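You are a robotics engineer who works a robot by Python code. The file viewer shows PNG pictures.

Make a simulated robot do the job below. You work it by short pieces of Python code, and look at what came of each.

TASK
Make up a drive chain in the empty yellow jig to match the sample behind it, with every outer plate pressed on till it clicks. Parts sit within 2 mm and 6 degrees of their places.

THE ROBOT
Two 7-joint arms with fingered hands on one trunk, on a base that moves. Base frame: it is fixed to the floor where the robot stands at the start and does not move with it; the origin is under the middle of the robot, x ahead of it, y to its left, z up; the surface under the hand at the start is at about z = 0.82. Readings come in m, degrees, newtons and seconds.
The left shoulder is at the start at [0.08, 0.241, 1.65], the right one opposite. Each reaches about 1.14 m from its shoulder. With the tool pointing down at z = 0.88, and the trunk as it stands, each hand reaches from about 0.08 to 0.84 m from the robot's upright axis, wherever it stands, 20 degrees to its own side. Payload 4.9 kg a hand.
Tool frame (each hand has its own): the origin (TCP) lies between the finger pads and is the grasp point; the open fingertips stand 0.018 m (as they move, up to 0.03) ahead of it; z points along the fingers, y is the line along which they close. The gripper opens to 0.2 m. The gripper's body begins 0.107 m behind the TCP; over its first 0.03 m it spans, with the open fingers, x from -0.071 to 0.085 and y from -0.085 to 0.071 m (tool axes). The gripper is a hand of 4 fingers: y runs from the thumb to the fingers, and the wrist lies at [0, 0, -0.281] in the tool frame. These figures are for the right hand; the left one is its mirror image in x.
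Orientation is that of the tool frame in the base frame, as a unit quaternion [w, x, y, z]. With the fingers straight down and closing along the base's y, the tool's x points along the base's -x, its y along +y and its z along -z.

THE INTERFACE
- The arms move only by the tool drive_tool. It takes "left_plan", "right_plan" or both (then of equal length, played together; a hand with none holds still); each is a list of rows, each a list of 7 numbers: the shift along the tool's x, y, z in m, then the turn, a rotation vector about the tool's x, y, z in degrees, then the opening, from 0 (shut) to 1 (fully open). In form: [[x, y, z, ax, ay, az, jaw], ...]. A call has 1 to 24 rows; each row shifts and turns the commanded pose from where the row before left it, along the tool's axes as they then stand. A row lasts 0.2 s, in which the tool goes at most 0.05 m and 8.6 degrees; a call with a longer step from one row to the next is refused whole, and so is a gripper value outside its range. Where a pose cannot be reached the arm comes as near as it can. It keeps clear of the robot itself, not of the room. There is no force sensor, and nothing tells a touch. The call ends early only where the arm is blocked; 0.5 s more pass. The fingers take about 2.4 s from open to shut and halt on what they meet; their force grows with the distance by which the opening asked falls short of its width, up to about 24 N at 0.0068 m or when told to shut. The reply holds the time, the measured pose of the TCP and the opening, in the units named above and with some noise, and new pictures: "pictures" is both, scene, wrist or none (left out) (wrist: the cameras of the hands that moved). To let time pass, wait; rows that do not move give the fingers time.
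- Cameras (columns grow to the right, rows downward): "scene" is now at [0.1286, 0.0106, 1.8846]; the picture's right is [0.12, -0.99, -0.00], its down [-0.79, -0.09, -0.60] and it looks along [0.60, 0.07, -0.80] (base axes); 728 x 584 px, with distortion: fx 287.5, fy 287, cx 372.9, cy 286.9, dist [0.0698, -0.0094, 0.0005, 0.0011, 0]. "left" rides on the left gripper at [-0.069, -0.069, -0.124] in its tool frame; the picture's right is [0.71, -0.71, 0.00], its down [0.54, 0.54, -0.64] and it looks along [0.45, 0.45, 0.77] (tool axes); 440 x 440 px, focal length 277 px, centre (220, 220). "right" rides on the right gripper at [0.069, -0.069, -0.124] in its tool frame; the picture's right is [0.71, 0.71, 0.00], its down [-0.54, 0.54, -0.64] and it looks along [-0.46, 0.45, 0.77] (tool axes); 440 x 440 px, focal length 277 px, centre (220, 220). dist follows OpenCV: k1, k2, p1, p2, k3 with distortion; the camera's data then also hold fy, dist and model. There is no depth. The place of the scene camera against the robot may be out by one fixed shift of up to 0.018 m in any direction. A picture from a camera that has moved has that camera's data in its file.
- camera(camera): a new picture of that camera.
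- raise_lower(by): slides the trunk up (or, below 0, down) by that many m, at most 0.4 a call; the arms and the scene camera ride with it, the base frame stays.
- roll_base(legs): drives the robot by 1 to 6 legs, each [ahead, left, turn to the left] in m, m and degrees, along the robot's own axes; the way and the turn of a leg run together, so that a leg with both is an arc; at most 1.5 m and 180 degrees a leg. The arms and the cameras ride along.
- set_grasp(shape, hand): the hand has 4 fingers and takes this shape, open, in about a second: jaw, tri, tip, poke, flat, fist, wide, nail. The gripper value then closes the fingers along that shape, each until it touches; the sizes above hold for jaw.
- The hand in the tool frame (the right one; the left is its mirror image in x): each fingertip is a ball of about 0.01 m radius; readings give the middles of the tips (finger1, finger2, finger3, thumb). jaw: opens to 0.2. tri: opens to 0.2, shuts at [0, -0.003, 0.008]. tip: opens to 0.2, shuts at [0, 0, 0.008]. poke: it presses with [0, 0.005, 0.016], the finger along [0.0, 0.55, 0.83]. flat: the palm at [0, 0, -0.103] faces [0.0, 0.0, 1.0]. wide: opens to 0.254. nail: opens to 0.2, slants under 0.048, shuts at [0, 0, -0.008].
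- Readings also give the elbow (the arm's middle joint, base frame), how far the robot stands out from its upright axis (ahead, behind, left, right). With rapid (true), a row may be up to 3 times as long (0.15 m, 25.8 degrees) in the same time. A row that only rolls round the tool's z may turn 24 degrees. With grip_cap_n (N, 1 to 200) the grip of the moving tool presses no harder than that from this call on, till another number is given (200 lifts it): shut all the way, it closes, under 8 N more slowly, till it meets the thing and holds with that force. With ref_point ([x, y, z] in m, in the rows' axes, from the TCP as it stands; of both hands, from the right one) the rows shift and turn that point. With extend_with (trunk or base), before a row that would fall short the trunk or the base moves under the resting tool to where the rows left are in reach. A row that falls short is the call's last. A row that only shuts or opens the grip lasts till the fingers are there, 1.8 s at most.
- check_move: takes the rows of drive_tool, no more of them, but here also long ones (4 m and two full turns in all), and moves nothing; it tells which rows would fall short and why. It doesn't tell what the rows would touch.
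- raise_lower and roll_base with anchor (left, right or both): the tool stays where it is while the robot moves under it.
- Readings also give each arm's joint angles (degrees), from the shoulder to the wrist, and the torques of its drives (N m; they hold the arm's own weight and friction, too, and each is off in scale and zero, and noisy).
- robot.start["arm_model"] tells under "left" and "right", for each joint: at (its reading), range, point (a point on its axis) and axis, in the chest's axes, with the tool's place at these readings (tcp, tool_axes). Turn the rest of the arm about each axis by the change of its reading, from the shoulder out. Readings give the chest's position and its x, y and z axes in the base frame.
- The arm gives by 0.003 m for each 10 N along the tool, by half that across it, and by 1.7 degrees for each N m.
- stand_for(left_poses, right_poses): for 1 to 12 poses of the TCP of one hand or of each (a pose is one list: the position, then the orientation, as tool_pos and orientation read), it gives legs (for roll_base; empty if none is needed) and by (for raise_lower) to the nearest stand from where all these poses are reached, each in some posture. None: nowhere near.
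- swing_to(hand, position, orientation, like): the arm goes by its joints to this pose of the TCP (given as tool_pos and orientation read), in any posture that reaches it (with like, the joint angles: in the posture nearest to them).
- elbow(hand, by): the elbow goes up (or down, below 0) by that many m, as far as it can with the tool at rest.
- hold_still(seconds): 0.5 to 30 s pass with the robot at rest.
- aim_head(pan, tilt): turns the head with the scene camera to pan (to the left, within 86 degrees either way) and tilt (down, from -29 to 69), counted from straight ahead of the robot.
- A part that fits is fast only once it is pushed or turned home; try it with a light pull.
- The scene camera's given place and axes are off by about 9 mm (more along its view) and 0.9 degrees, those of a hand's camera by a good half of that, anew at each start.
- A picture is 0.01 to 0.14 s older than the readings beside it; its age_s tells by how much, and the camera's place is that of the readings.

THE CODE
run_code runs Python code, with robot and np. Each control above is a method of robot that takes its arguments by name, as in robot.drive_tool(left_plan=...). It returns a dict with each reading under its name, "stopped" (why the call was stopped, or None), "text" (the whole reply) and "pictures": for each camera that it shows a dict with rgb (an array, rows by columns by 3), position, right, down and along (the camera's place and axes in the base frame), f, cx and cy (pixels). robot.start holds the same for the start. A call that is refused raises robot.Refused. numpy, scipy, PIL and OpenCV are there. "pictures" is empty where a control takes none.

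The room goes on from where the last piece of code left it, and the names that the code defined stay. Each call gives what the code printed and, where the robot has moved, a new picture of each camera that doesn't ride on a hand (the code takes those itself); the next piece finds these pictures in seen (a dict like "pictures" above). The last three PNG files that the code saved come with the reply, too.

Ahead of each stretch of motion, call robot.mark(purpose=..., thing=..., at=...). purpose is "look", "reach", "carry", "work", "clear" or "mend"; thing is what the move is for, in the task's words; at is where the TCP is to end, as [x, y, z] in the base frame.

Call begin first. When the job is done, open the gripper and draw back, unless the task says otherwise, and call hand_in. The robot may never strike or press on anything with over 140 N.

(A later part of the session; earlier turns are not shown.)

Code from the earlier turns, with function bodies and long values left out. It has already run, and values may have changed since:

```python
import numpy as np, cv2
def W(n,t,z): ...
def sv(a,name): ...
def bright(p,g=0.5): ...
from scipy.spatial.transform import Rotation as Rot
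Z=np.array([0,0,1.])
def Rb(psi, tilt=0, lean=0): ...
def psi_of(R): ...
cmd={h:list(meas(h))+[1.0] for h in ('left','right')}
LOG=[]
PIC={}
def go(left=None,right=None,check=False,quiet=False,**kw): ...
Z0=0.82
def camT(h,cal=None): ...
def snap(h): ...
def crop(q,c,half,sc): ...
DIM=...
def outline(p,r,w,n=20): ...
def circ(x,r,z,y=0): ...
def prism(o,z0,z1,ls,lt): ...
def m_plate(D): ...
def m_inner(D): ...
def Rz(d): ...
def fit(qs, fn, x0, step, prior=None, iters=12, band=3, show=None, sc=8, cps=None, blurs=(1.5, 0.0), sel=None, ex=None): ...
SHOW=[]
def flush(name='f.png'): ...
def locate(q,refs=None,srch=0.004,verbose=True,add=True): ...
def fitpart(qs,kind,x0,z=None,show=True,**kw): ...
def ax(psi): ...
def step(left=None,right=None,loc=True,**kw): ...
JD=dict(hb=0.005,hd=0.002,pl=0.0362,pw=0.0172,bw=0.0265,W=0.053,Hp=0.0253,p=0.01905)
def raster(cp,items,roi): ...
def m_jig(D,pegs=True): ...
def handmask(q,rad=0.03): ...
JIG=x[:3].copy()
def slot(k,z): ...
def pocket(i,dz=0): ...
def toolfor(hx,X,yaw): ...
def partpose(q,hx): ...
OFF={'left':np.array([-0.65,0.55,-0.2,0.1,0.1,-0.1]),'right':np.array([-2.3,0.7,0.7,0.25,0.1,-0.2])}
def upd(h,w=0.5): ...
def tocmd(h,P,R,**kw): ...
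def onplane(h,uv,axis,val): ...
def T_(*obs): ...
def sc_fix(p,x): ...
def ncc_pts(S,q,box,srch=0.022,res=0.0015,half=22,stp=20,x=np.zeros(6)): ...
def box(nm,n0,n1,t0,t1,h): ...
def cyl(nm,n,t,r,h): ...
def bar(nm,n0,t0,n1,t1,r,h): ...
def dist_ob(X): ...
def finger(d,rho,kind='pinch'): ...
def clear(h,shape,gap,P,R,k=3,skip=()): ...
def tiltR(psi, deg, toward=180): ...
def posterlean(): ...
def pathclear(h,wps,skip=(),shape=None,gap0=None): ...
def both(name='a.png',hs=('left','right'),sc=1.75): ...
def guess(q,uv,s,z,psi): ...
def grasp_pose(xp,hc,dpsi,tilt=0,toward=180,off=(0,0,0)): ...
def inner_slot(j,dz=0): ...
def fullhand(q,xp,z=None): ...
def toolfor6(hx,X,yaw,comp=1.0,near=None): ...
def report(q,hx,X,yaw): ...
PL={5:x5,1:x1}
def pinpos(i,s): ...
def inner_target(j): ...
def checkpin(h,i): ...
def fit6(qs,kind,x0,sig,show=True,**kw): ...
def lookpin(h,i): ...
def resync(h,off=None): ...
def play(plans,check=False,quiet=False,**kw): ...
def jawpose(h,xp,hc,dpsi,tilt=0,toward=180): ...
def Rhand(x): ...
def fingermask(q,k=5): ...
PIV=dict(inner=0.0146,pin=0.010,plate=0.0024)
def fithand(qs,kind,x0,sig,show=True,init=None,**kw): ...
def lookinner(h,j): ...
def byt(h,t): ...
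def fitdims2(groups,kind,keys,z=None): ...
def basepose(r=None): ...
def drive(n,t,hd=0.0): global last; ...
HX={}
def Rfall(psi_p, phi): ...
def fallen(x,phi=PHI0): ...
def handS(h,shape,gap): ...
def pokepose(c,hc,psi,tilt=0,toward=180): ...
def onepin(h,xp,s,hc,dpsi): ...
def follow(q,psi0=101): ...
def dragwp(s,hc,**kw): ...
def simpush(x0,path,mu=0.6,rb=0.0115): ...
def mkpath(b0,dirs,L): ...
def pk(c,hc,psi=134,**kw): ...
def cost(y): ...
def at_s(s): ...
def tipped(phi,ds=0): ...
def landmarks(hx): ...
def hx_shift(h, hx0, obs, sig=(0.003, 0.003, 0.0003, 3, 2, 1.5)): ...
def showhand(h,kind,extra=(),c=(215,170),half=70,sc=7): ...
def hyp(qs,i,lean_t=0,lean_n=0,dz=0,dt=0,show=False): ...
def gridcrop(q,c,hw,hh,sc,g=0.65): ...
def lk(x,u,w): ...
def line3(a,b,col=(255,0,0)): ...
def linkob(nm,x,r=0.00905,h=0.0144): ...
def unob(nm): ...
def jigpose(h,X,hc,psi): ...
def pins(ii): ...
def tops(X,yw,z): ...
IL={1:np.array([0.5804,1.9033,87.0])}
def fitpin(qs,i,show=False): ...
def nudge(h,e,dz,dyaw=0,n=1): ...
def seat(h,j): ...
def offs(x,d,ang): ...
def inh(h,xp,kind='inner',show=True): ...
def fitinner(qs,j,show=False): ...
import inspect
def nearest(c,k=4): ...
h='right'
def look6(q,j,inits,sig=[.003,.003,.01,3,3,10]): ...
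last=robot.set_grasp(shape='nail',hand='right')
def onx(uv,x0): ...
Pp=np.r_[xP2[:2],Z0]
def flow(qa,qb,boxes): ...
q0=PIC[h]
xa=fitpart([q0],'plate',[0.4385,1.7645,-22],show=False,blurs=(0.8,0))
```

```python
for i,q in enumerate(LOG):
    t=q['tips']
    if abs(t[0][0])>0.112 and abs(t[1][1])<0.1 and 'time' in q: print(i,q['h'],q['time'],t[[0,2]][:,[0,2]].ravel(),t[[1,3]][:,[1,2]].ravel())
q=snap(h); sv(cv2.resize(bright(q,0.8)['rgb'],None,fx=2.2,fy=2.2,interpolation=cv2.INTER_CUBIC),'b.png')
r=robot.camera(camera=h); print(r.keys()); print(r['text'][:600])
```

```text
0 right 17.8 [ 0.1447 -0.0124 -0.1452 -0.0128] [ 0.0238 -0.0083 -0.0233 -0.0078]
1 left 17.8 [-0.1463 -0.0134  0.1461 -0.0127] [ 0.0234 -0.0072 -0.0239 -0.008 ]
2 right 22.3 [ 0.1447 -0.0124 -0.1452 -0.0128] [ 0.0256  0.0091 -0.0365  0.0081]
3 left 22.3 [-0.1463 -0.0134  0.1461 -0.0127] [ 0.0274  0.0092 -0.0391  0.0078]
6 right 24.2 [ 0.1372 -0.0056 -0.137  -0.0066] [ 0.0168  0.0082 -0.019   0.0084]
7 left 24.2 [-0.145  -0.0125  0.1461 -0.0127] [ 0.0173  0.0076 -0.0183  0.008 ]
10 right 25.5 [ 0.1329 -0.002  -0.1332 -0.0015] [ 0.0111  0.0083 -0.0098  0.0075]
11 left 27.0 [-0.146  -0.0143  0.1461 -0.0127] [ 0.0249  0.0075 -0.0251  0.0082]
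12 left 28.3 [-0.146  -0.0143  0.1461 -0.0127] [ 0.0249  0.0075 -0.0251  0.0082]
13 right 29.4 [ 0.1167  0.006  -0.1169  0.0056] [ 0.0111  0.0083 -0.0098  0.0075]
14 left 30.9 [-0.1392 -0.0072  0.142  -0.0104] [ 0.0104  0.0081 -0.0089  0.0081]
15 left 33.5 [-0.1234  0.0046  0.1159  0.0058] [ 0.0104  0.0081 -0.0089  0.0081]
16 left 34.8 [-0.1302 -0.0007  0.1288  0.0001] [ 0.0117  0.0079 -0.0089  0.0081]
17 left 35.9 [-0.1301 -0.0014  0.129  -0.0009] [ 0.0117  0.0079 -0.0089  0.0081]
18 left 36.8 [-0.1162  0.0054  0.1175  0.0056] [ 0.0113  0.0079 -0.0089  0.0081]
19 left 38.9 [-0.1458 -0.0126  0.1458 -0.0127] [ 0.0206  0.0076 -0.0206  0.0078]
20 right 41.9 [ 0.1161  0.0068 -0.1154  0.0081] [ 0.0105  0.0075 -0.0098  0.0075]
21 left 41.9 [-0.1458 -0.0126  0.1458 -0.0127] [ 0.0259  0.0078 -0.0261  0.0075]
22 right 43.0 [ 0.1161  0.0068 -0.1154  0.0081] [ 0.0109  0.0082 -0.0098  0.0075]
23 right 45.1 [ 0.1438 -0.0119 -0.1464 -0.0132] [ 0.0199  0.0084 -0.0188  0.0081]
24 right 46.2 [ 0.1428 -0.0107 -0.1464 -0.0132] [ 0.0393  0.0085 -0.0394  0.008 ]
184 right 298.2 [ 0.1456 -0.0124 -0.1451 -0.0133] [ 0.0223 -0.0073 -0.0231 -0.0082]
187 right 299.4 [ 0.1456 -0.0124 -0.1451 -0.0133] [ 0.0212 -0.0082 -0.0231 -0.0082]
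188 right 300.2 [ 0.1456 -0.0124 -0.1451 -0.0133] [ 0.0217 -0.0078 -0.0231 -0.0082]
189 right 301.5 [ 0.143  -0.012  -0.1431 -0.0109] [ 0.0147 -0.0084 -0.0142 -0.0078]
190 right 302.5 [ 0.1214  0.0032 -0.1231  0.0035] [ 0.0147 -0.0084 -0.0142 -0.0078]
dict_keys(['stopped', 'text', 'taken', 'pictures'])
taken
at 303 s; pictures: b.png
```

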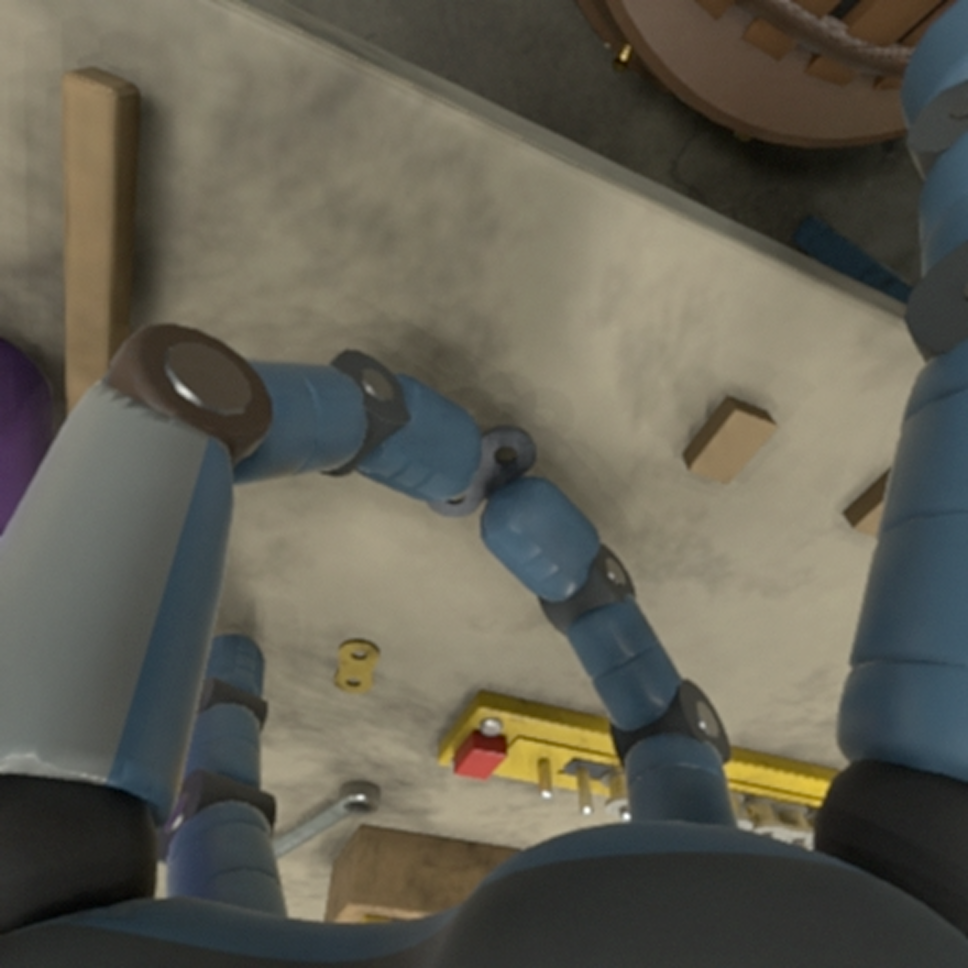

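```python
import linecache
ks=sorted([k for k in linecache.cache if k.startswith('code')],key=lambda k:int(k[4:]))
print(len(ks))
n=0
for k in ks:
    src=''.join(linecache.cache[k][2])
    if 'grip_cap_n' in src and int(k[4:])<75:
        print('-----',k); print('\n'.join(l for l in src.split('\n') if 'grip_cap' in l or 'g=' in l or 'hold_still' in l)[:900]); n+=1
        if n>9: break
```

```text
197
----- code26
robot.mark(purpose="reach",thing="gold pin link",at=list(W(*PIC['right']['P'])))
step(right=dict(g=0.0),grip_cap_n=7)
robot.mark(purpose="mend",thing="dark pin link",at=list(W(0.508,2.026,0.875)))
step(left=[dict(p=cmd['left'][0]+[0.005,-0.012,0.032],g=0.15,n=2),dict(p=[0.5087,2.026,0.878],R=Rb(150),g=0.15,n=3)])
----- code31
robot.mark(purpose="reach",thing="dark pin link",at=list(W(*PIC['left']['P'])))
step(left=dict(g=0.008),grip_cap_n=7)
robot.mark(purpose="carry",thing="dark pin link",at=list(W(0.579,2.084,0.868)))
----- code51
step([dict(p=cmd['left'][0]+[-0.001,0,-0.001]),dict(g=0.0)],[dict(p=cmd['right'][0]+[-0.0008,-0.0005,0]),dict(g=0.0)],grip_cap_n=7)
----- code62
robot.mark(purpose="mend",thing="dark pin link",at=list(W(*P)))
step(right=[tocmd('right',P,R,n=4),dict(g=0.06)],grip_cap_n=3)
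----- code64
step(right=[dict(p=c,n=2),dict(n=3)],grip_cap_n=4)
----- code70
robot.mark(purpose="work",thing="inner link, drawn away from the wall",at=list(W(*(P+ax(133)*0.026))))
step(left=[dict(p=c+ax(133)*0.026,n=5)]+[dict(g=g,p=c+ax(133)*(0.026+0.0003*i)) for i,g in enumerate(np.linspace(0.65,0.25,9))],grip_cap_n=7)
----- code72
robot.mark(purpose="reach",thing="inner link",at=list(W(*P)))
step(left=[dict(p=w['p']+[0,0,0.001],R=Rb(127),n=2),dict(p=w['p'],R=w['R'],n=3),dict(g=0.0)],grip_cap_n=6)
at 303 s; pictures: none, as the robot has not moved
```

```python
go(right=[dict(n=1)],quiet=True); print(last['time'],last['right_fingertips'])
go(right=[dict(n=3)],quiet=True,grip_cap_n=2); print(last['time'],last['right_fingertips'],last['right_finger_gap'])
last=robot.hold_still(seconds=1.0); print(last['time'],last['right_fingertips'],last['right_finger_gap'])
q=snap(h); sv(np.hstack([crop(bright(x,0.65),(222,215),60,8)[0] for x in (q0,q)]),'a.png')
```

```text
302.8 [[0.1214, -0.0004, 0.0032], [0.0003, 0.0147, -0.0084], [-0.1214, 0.0002, 0.0043], [-0.0002, -0.0142, -0.0078]]
303.9 [[0.1323, -0.0001, -0.0032], [0.0003, 0.0147, -0.0084], [-0.1344, -0.0002, -0.0043], [-0.0002, -0.0142, -0.0078]] 0.01
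304.9 [[0.1361, -0.0004, -0.0052], [0.0003, 0.0147, -0.0084], [-0.1346, 0.0003, -0.0046], [-0.0002, -0.0142, -0.0078]] 0.0099
at 305 s; pictures: scene, a.png
```

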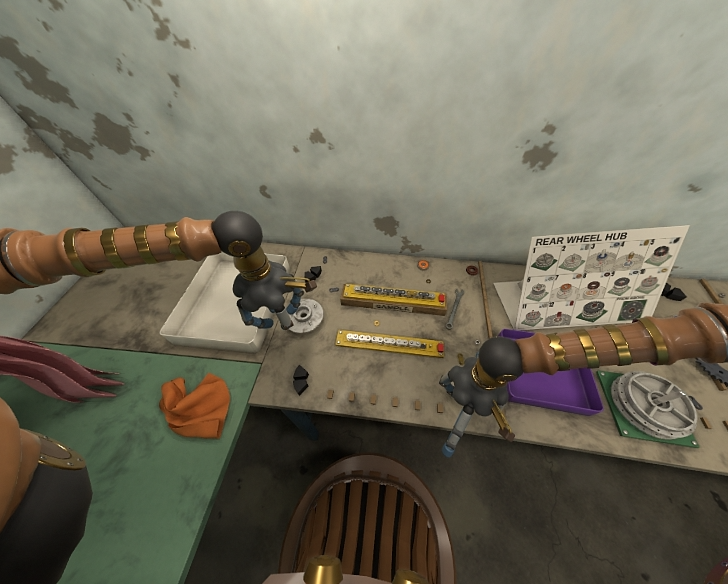

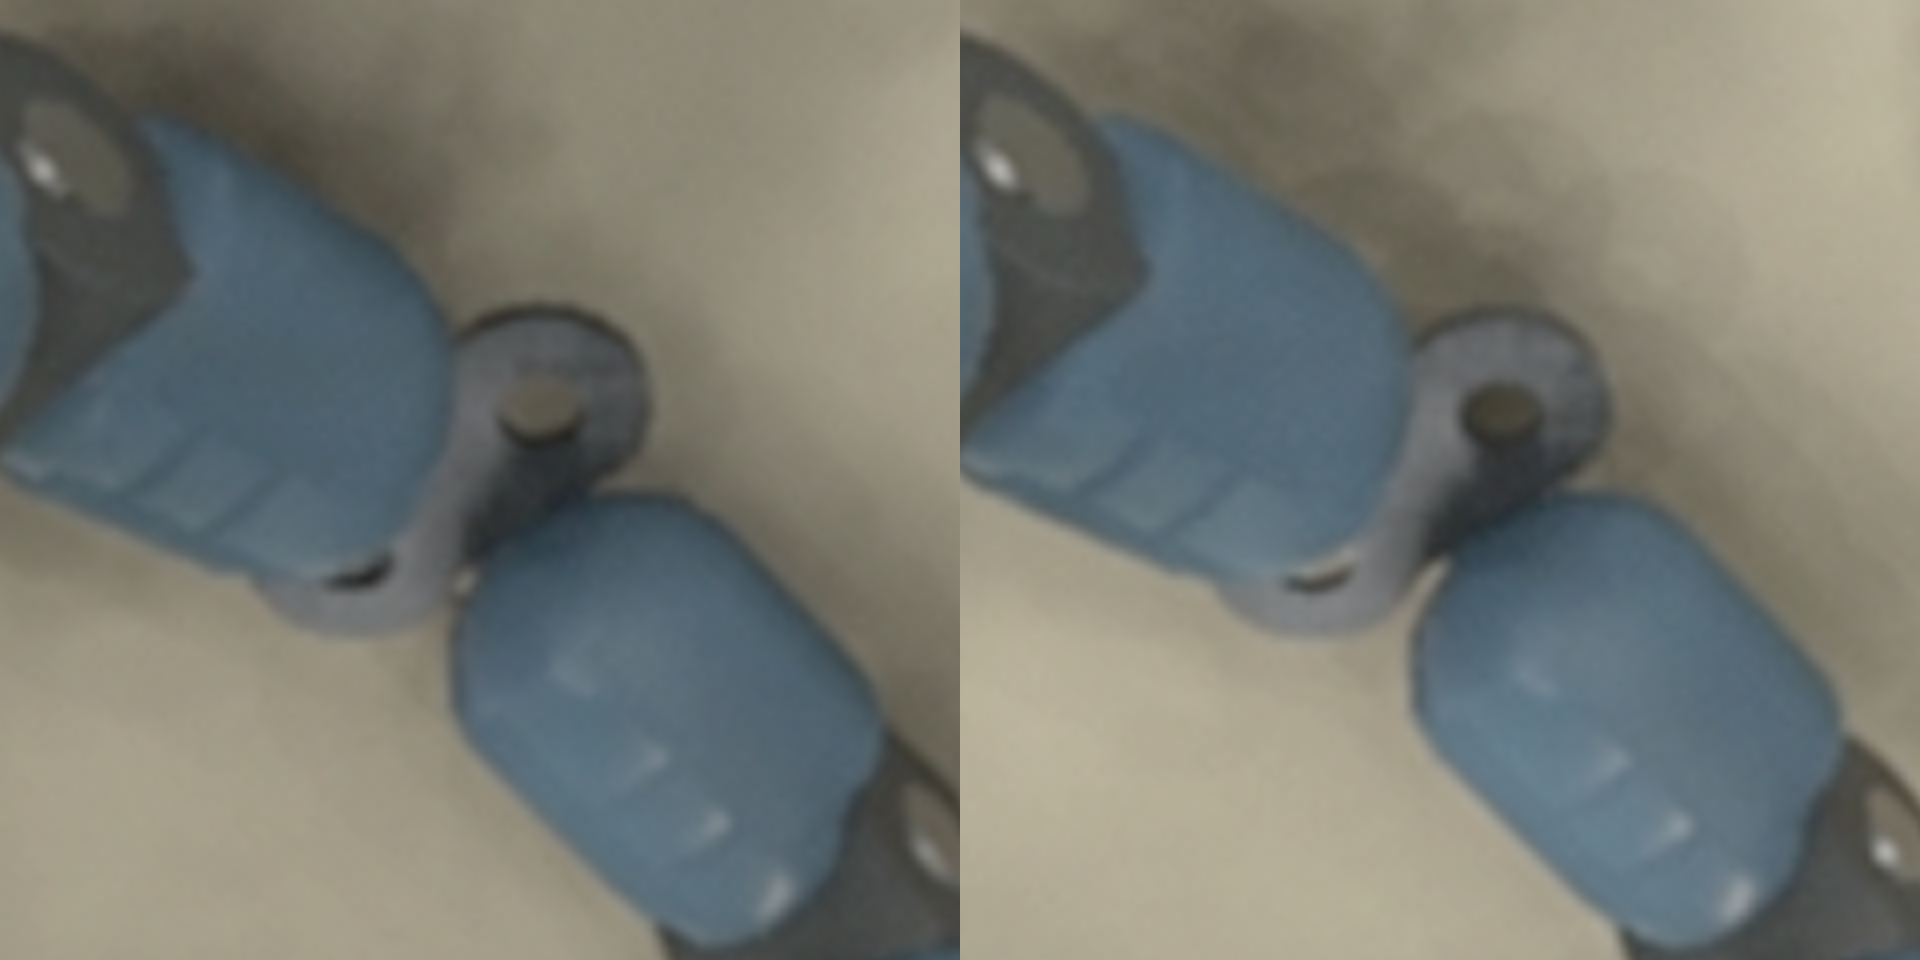

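```python
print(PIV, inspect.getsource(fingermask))
PIV.setdefault('plate',0.001)
qs=[snap(h) for _ in range(3)]
hx0=fullhand(q0,xa); print(hx0[:3]*1e3,hx0[3:]); hx0[2]+=0.0002
HX[h]=fithand(qs,'plate',hx0,np.array([.001,.001,.0003,3,1.5,1.5]),band=2,show=True); SHOW[:]=SHOW[:1]; SHOW.append(np.vstack([cv2.resize(crop(dict(rgb=(qs[0]['fm'][...,None]*np.ones(3)*255).astype(np.uint8)),(222,215),40,6)[0],(500,500))]*2)); flush()
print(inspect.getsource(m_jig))
```

```text
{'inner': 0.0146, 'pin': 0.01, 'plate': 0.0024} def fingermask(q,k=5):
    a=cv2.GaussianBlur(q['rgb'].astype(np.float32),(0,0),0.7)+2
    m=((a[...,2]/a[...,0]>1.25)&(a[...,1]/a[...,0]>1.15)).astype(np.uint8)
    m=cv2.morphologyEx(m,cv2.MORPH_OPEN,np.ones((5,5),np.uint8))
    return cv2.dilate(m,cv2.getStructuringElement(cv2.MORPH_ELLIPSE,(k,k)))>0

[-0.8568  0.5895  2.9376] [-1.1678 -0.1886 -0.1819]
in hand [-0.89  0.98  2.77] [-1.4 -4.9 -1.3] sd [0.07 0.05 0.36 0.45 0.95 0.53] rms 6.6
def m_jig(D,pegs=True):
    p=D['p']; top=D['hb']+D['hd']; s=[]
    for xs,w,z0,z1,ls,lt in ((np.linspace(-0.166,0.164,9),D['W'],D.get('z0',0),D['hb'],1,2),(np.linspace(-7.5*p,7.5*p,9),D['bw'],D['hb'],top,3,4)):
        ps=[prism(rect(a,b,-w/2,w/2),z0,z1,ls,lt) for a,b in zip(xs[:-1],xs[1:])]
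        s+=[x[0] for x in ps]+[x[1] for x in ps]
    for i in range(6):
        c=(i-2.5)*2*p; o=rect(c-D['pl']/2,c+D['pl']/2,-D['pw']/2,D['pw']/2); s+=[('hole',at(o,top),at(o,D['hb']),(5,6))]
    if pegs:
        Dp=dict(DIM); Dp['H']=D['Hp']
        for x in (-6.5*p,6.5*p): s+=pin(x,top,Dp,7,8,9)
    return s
at 305 s; pictures: f.png
```

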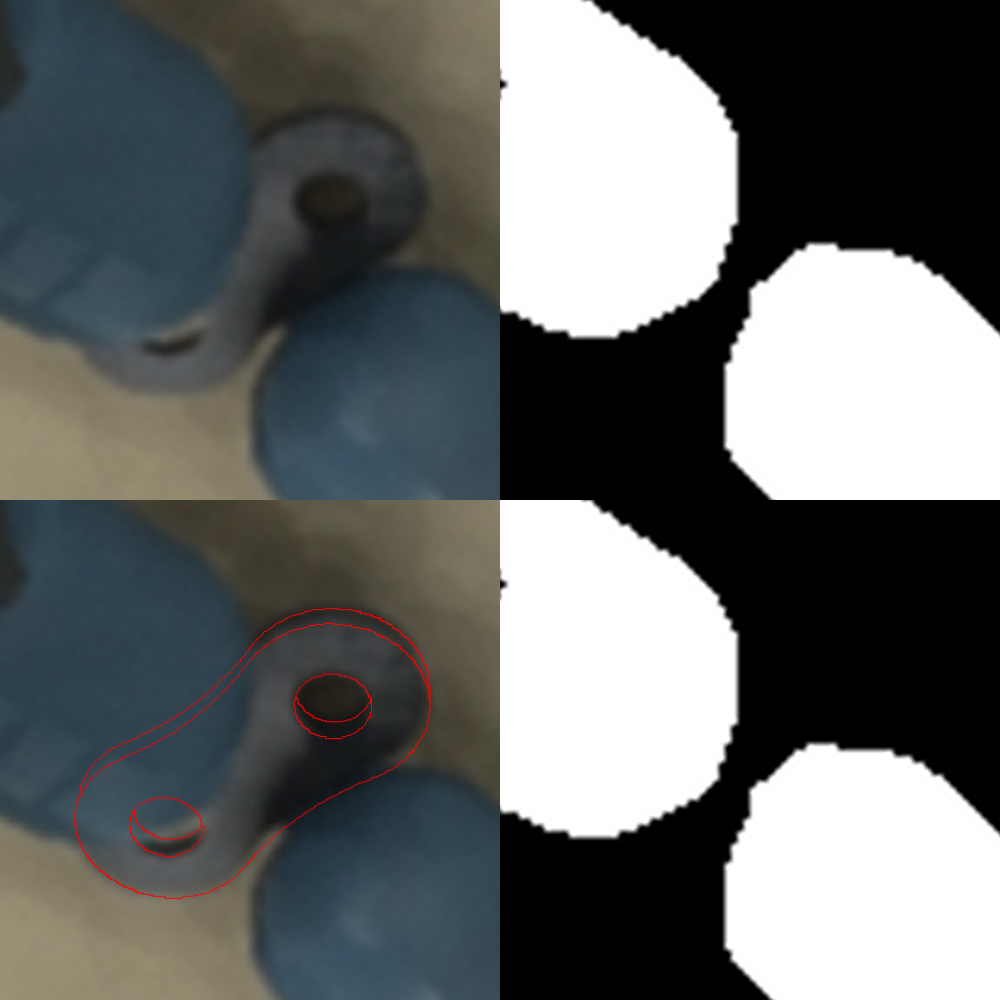

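```python
HX[h]=fithand(qs,'plate',hx0,np.array([.001,.001,.0001,3,0.1,0.1]),band=2,show=False)
IL[2]=np.array([0.5798,1.9417,89.63]); IL[3]=np.array([0.5794,1.9800,90.4]); IL[4]=np.array([0.5794,2.0178,91.0])
ZT=Z0+JD['hb']+DIM['H']; ZL=Z0+JD['hb']+DIM['th']+DIM['hi']
def ihole(j,s): x=IL.get(j,np.r_[inner_slot(j)[:2],JIG[2]]); return np.r_[x[:2],0]+ax(x[2])*s*DIM['p']/2
def plate_target(i):
    a=ihole(i,1); b=ihole(i+1,-1); d=b-a; print('hole distance %.2f'%(np.linalg.norm(d)*1e3))
    return np.r_[(a+b)[:2]/2,ZT],np.degrees(np.arctan2(d[1],d[0]))
def platepose(h,X,yaw,tilt,near):
    # tilt>0 raises the +t side
    P,R=toolfor6(HX[h],X,yaw,comp=0.0,near=near); Rt=Rot.from_rotvec(np.cross(ax(yaw),Z)*np.radians(tilt)).as_matrix()
    return X+Rt@(P-X),Rt@R
def idle(h,q=None):
    q=q or PIC[h]; 
    for k in (0,2): c=q['P']+q['R']@q['tips'][k]; print('  idle tip n %.4f, from jig middle %.1f, bottom %.1f over bench'%(c[0],(c[1]-JIG[1])*1e3,(c[2]-0.0105-Z0)*1e3))
def inners(js): return [(m_inner(DIM),np.r_[IL[j][:2],inner_slot(j)[2]] if j in IL else inner_slot(j),Rz(IL[j][2] if j in IL else JIG[2])) for j in js]
X,yaw=plate_target(2); print(X,yaw,PL[2])
P,R=platepose(h,X,yaw,1.5,Rb(100)); print(P,psi_of(R),R[:,0])
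OFF[h]=np.array([-1.0,-1.6,0.0,-0.4,0,-0.3])
wp=[dict(p=cmd[h][0]+[0.005,0.005,0.035],v=0.02),tocmd(h,P+[-0.03,-0.04,0.05],tiltR(105,0),v=0.035),tocmd(h,P+[0,0,0.025],R,v=0.025),tocmd(h,P+[0,0,0.008],R,v=0.01),dict(n=1)]
pathclear(h,wp); go(right=wp,check=True);
```

```text
in hand [-1.15  1.06  3.11] [-1.2 -0.2 -0.2] sd [0.07 0.05 0.13 0.34 0.1  0.1 ] rms 6.9
hole distance 19.18
[0.5797 1.9609 0.8507] 91.17976067564875 [ 0.58    1.9605 89.5566]
[0.5786 1.9619 0.8539] 92.38587470438438 [-0.0416  0.9988  0.0262]
right path clearance (5.9, 'chain', 'row', 13, 'of', 15) low 31.6
every row is in reach
right fingertips at the last pose, as now bent (base frame): [[1.773, 1.256, 0.871], [1.703, 1.139, 0.87], [1.61, 1.04, 0.863], [1.68, 1.156, 0.87]]
at 305 s; pictures: scene
```

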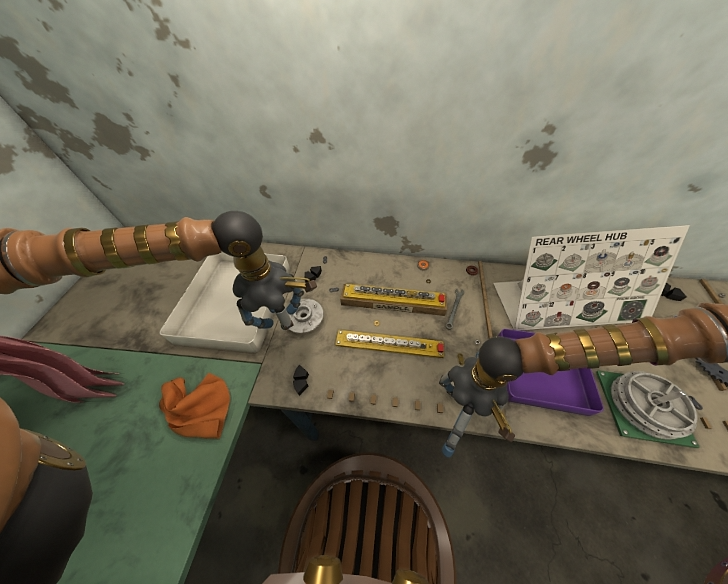

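```python
HX[h]=fithand(qs,'plate',np.r_[hx0[:2],0.0027,hx0[3:]],np.array([.001,.001,.00005,3,0.1,0.1]),band=2,show=False)
P,R=platepose(h,X,90.6,1.5,Rb(100))
wp=[dict(p=cmd[h][0]+[0.005,0.005,0.035],v=0.02),tocmd(h,P+[-0.03,-0.04,0.05],tiltR(105,0),v=0.035),tocmd(h,P+[0,0,0.025],R,v=0.025),tocmd(h,P+[0,0,0.008],R,v=0.01),dict(n=1)]
robot.mark(purpose='carry',thing='outer plate',at=list(W(*P)))
step(right=wp)
x=fithand([PIC[h]],'plate',HX[h],np.array([.001,.001,.00005,3,0.1,0.1]),band=2,show=False)
e=report(PIC[h],HX[h],X,yaw); idle(h)
showhand(h,'plate',extra=inners([2,3]),c=(222,210),half=60,sc=8)
sv(cv2.resize(bright(PIC[h],0.8)['rgb'],None,fx=2.2,fy=2.2,interpolation=cv2.INTER_CUBIC),'b.png')
```

```text
in hand [-0.92  0.83  2.7 ] [-1.  -0.2 -0.2] sd [0.07 0.05 0.07 0.33 0.1  0.1 ] rms 6.8
t 308.1 chest z 1.4187
right p [0.579  1.96   0.8614] err mm [-0.8 -3.2 -0. ] psi 91.8 rot err [-0.41 -0.07 -0.16] gap 0.0099 q [32.9, 67.2, -110.5, 110.8, 60.8, -79.0, 83.0]
    tips [[0.1354, 0.0005, -0.0037], [0.0003, 0.0147, -0.0084], [-0.1366, 0.0002, -0.006], [-0.0002, -0.0142, -0.0078]]
right located n 94 med 0.51 corr [ 0.25  1.37 -0.7   0.08 -0.07  0.05] P [0.5788 1.9619 0.8609] P-cmd [-0.97 -1.36 -0.59] [-0.39 -0.19 -0.1 ]
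in hand [-0.99  0.94  2.7 ] [ 1.1 -0.2 -0.3] sd [0.11 0.09 0.1  0.57 0.1  0.1 ] rms 7.0
part-target mm [0.04 0.24 7.41] yaw err -0.38 lean n,t [-0.4 -1.7]
  idle tip n 0.5750, from jig middle 117.7, bottom 39.1 over bench
  idle tip n 0.5834, from jig middle -154.1, bottom 34.3 over bench
at 308 s; pictures: scene, a.png, b.png
```

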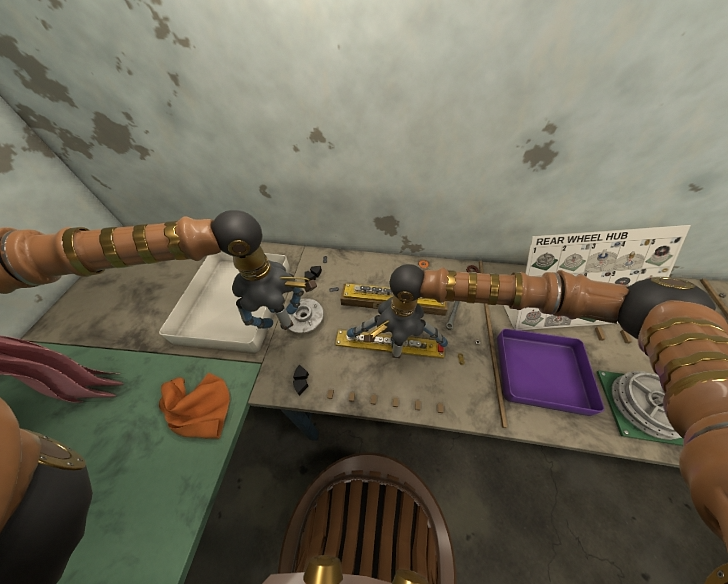

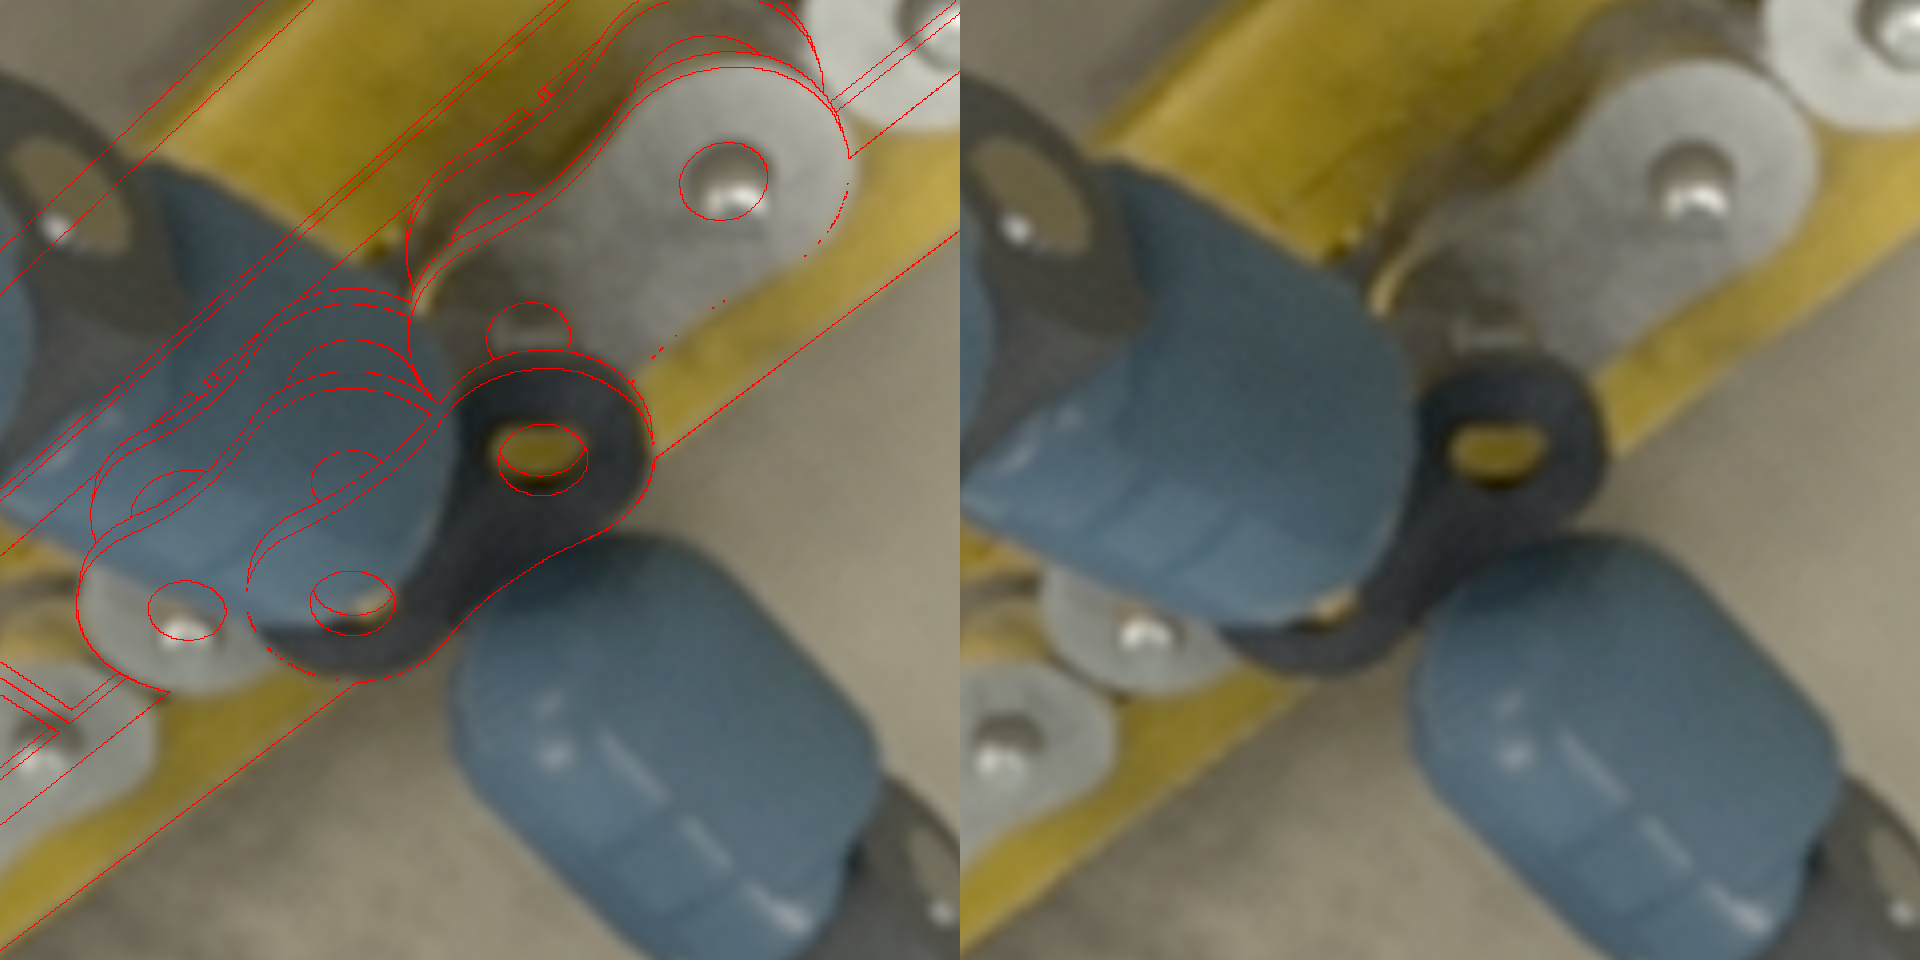

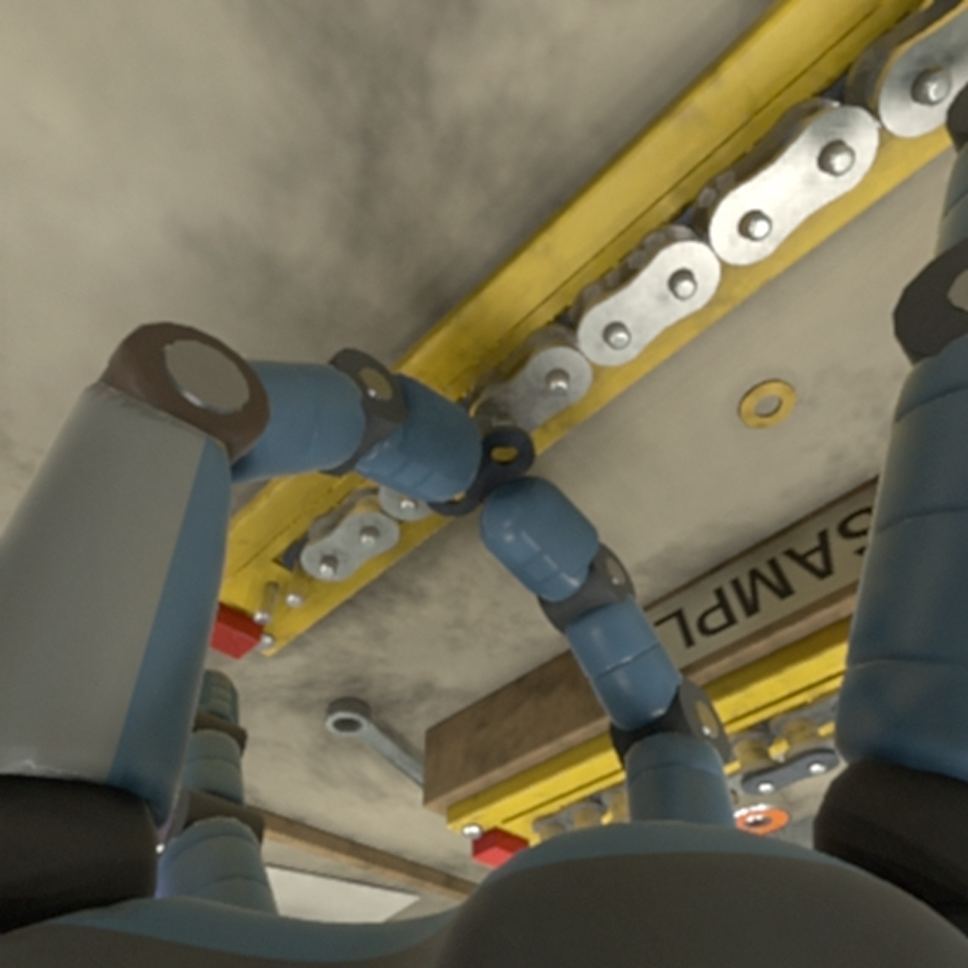

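```python
def platemask(q,hx,k=7):
    cp=camT(q['h']); lab=raster(cp,[(m_plate(DIM),hx[:3],Rhand(hx))],(0,0,440,440)); m=(cv2.resize((lab>0).astype(np.uint8),(440,440),interpolation=cv2.INTER_NEAREST))
    return cv2.dilate(m,cv2.getStructuringElement(cv2.MORPH_ELLIPSE,(k,k)))>0
def m_top(D):
    o=outline(D['p'],D['ri'],D['wi']); s=prism(o,D['hi']-D['th'],D['hi'],1,2)
    for x in (-D['p']/2,D['p']/2): s+=[('poly',circ(x,D['rhi'],D['hi']),None,3)]
    return s
def chainfit(qs,js,hx=None,show=False):
    out={}
    for j in js:
        X0=inner_slot(j); x0=IL.get(j,np.r_[X0[:2],JIG[2]])
        ex=[platemask(q,hx) for q in qs] if hx is not None else None
        x,sd,rms=fit(qs,lambda x,i:[(m_inner(DIM),np.array([x[0],x[1],X0[2]]),Rz(x[2]))],x0,[2e-4,2e-4,1],show=show,blurs=(0.6,0),band=2,ex=ex,prior=lambda x:(x-x0)/[.001,.001,2])
        print(j,'vs stored',((x-x0)*[1e3,1e3,1]).round(2),'vs slot',((x[:2]-X0[:2])*1e3).round(2),round(x[2],1),'sd',(sd*[1e3,1e3,1]).round(2),'rms %.1f'%rms); out[j]=x
    return out
qs=[PIC[h]]+[locate(snap(h),add=False) for _ in range(2)]
o=chainfit(qs,[1,2,3,4,5],HX[h])
x=fithand(qs,'plate',HX[h],np.array([.001,.001,.00005,3,0.1,0.1]),band=2,show=False)
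for q in qs: report(q,x,X,yaw)
```

```text
right located n 202 med 0.13 corr [ 0.24  1.33 -0.66  0.09 -0.07  0.05] P [0.5788 1.9619 0.8609] P-cmd [-0.98 -1.4  -0.55] [-0.38 -0.2  -0.11]
right located n 189 med 0.14 corr [ 0.26  1.34 -0.64  0.08 -0.05  0.04] P [0.5788 1.9619 0.8609] P-cmd [-0.96 -1.38 -0.54] [-0.39 -0.17 -0.11]
1 vs stored [0.22 0.52 0.3 ] vs slot [0.2  0.67] 87.3 sd [0.06 0.07 0.3 ] rms 9.1
2 vs stored [0.29 0.25 0.17] vs slot [0.04 0.68] 89.8 sd [0.3  0.14 1.56] rms 8.6
3 vs stored [0.1  0.74 0.37] vs slot [-0.19  1.35] 90.8 sd [0.06 0.05 0.37] rms 8.4
4 vs stored [ 0.04  0.34 -1.01] vs slot [0.1  0.63] 90.0 sd [0.02 0.02 0.09] rms 9.7
5 vs stored [-0.22  0.11  0.52] vs slot [-0.22  0.11] 91.1 sd [0.02 0.02 0.09] rms 12.0
in hand [-0.99  0.96  2.71] [ 1.2 -0.2 -0.3] sd [0.06 0.05 0.08 0.33 0.1  0.1 ] rms 6.6
part-target mm [0.17 0.18 7.4 ] yaw err 1.83 lean n,t [-0.4 -1.8]
part-target mm [0.16 0.14 7.44] yaw err 1.83 lean n,t [-0.4 -1.8]
part-target mm [0.17 0.16 7.45] yaw err 1.82 lean n,t [-0.4 -1.8]
at 308 s; pictures: none, as the robot has not moved
```

```python
qh=PIC[h]
step(right=[dict(p=cmd[h][0]+[0,0.0004,-0.005],R=Rz(-0.8)@cmd[h][1],n=2),dict(p=cmd[h][0]+[0,0.0004,-0.0095],n=3),dict(n=1)])
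x=fithand([PIC[h]],'plate',HX[h],np.array([.001,.001,.0005,3,1,1]),band=2,show=False)
e=report(PIC[h],HX[h],X,yaw); idle(h)
sv(np.hstack([crop(bright(x_,0.6),(222,210),50,9)[0] for x_ in (qh,PIC[h])]),'a.png')
```

```text
t 309.4 chest z 1.4187
right p [0.5786 1.9605 0.8525] err mm [-1.2 -3.2  0.6] psi 90.9 rot err [-0.56 -0.11 -0.18] gap 0.0099 q [32.9, 66.4, -110.9, 110.0, 60.1, -78.7, 83.5]
    tips [[0.1354, 0.0005, -0.0037], [0.0003, 0.0147, -0.0084], [-0.1366, 0.0002, -0.006], [-0.0002, -0.0142, -0.0078]]
right located n 164 med 0.36 corr [ 0.68  0.75 -0.95  0.01  0.02  0.  ] P [0.5788 1.962  0.8517] P-cmd [-1.05 -1.69 -0.26] [-0.5  -0.1  -0.18]
in hand [-0.51  0.76  2.75] [ 0.4 -0.8  0. ] sd [0.13 0.1  0.57 0.78 0.91 0.72] rms 7.4
part-target mm [-0.06  0.29 -1.76] yaw err -1.25 lean n,t [-0.3 -1.6]
  idle tip n 0.5770, from jig middle 117.9, bottom 29.7 over bench
  idle tip n 0.5812, from jig middle -154.1, bottom 25.4 over bench
at 309 s; pictures: scene, a.png
```

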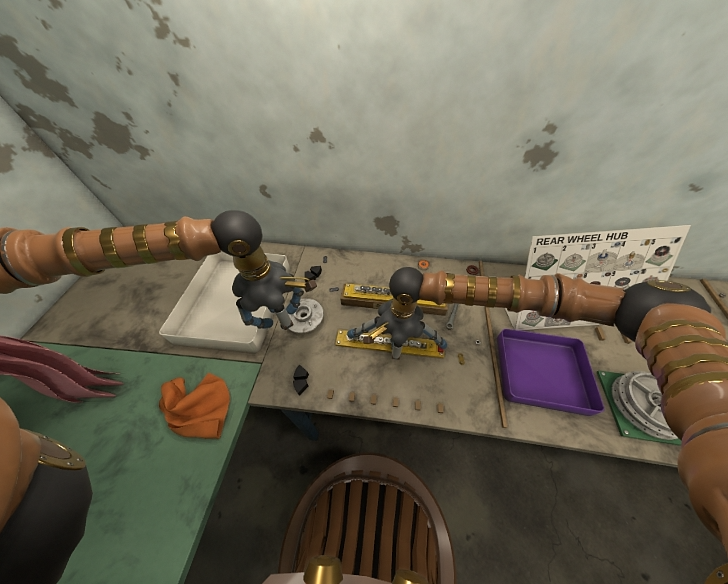

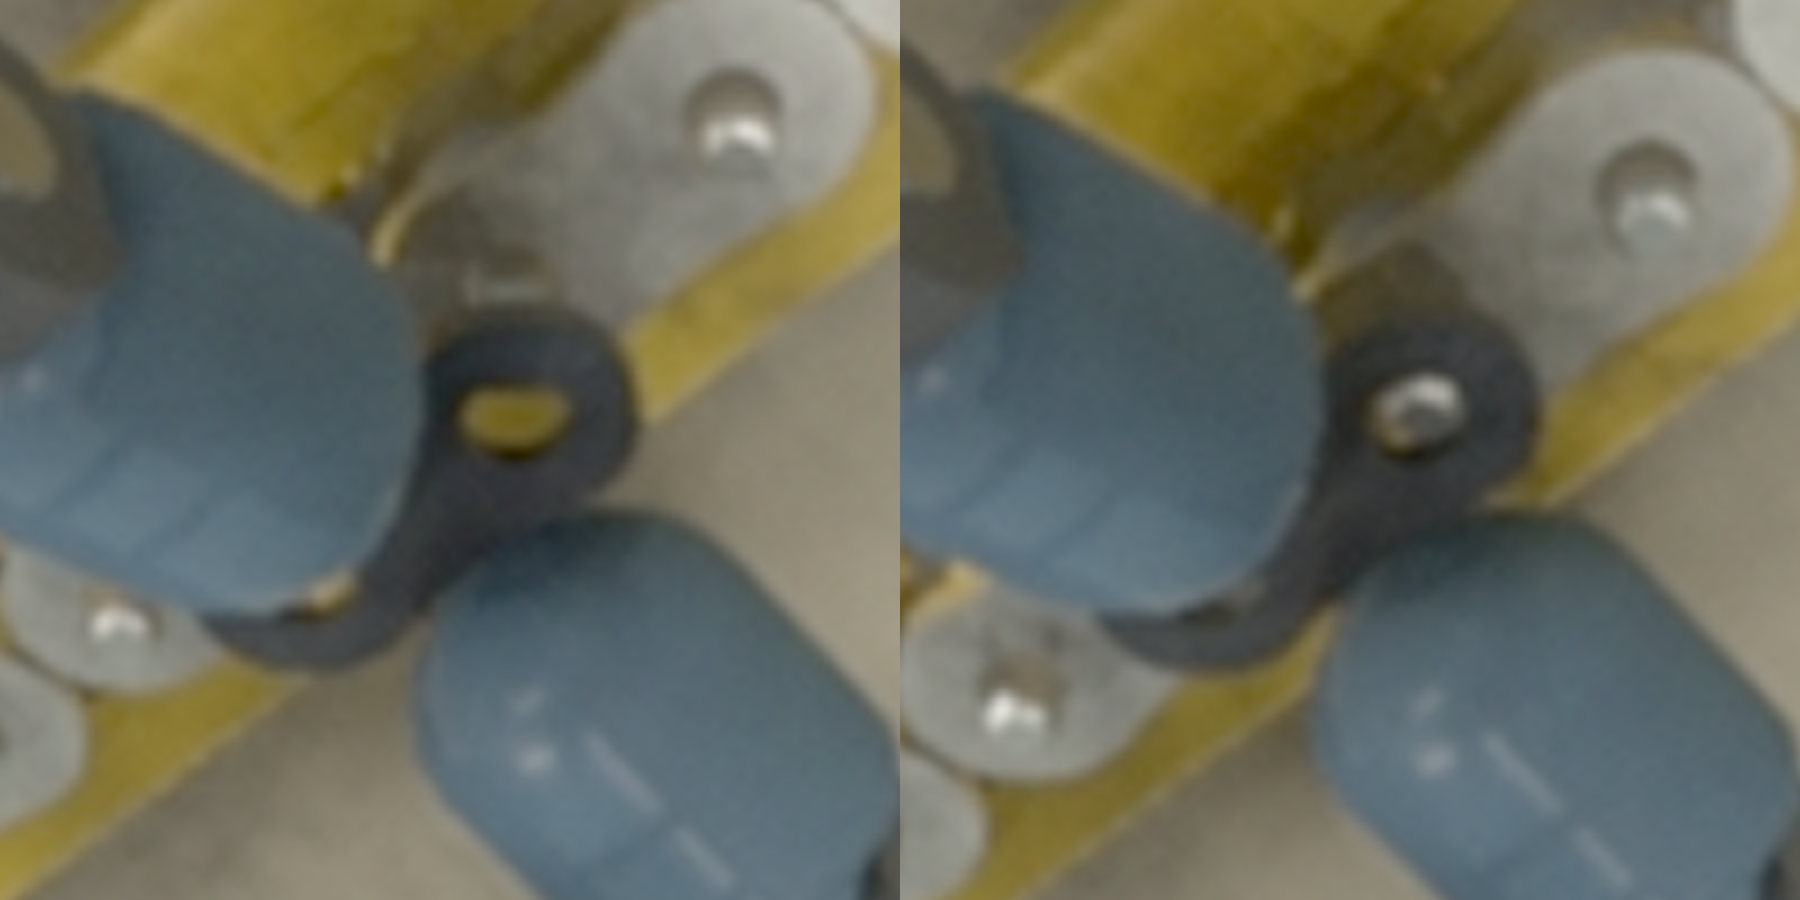

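```python
qh=PIC[h]
step(right=[dict(p=cmd[h][0]+[0,0.0002,-0.001],n=1),dict(n=1),dict(g=0.13,n=1),dict(n=1)])
def lookplate(qs,i,dzs=(-0.002,-0.0045),show=True):
    X,yaw=plate_target(i); o=[]
    for dz in dzs:
        x=fit6(qs,'plate',np.r_[X+[0,0,dz],yaw,0,0],[.0004,.0004,.003,2,3,3],blurs=(0.6,0),band=2,show=False); print('  vs target',((x[:3]-X)*1e3).round(2),'underside over inner top %.2f'%((x[2]-ZL)*1e3)); o.append(x)
    return o
o=lookplate([PIC[h]],2)
sv(np.hstack([crop(bright(x_,0.6),(222,210),50,9)[0] for x_ in (qh,PIC[h])]),'a.png')
```

```text
t 311.1 chest z 1.4187
right p [0.5802 1.9614 0.8512] err mm [ 0.4 -2.5  0.3] psi 90.9 rot err [-0.56 -0.11 -0.18] gap 0.0255 q [32.8, 66.3, -110.9, 109.9, 60.0, -78.7, 83.5]
    tips [[0.1451, -0.0009, -0.0123], [-0.0004, 0.0218, -0.0082], [-0.1457, -0.0002, -0.0126], [-0.0006, -0.0227, -0.0081]]
right located n 237 med 0.31 corr [ 0.2   0.28 -0.65  0.06  0.09  0.06] P [0.5787 1.9624 0.8505] P-cmd [-1.08 -1.44 -0.4 ] [-0.47 -0.05 -0.15]
hole distance 19.18
plate [0.5799 1.961  0.8468] yaw, lean n,t [90.4  1.8  0.2] sd [0.24 0.22 0.41 0.47 1.36 0.67] rms 7.8
  vs target [ 0.26  0.18 -3.95] underside over inner top 1.75
plate [0.58   1.961  0.8467] yaw, lean n,t [90.3  1.6  0.2] sd [0.24 0.22 0.41 0.48 1.2  0.69] rms 7.8
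  vs target [ 0.33  0.12 -4.07] underside over inner top 1.63
at 311 s; pictures: scene, a.png
```

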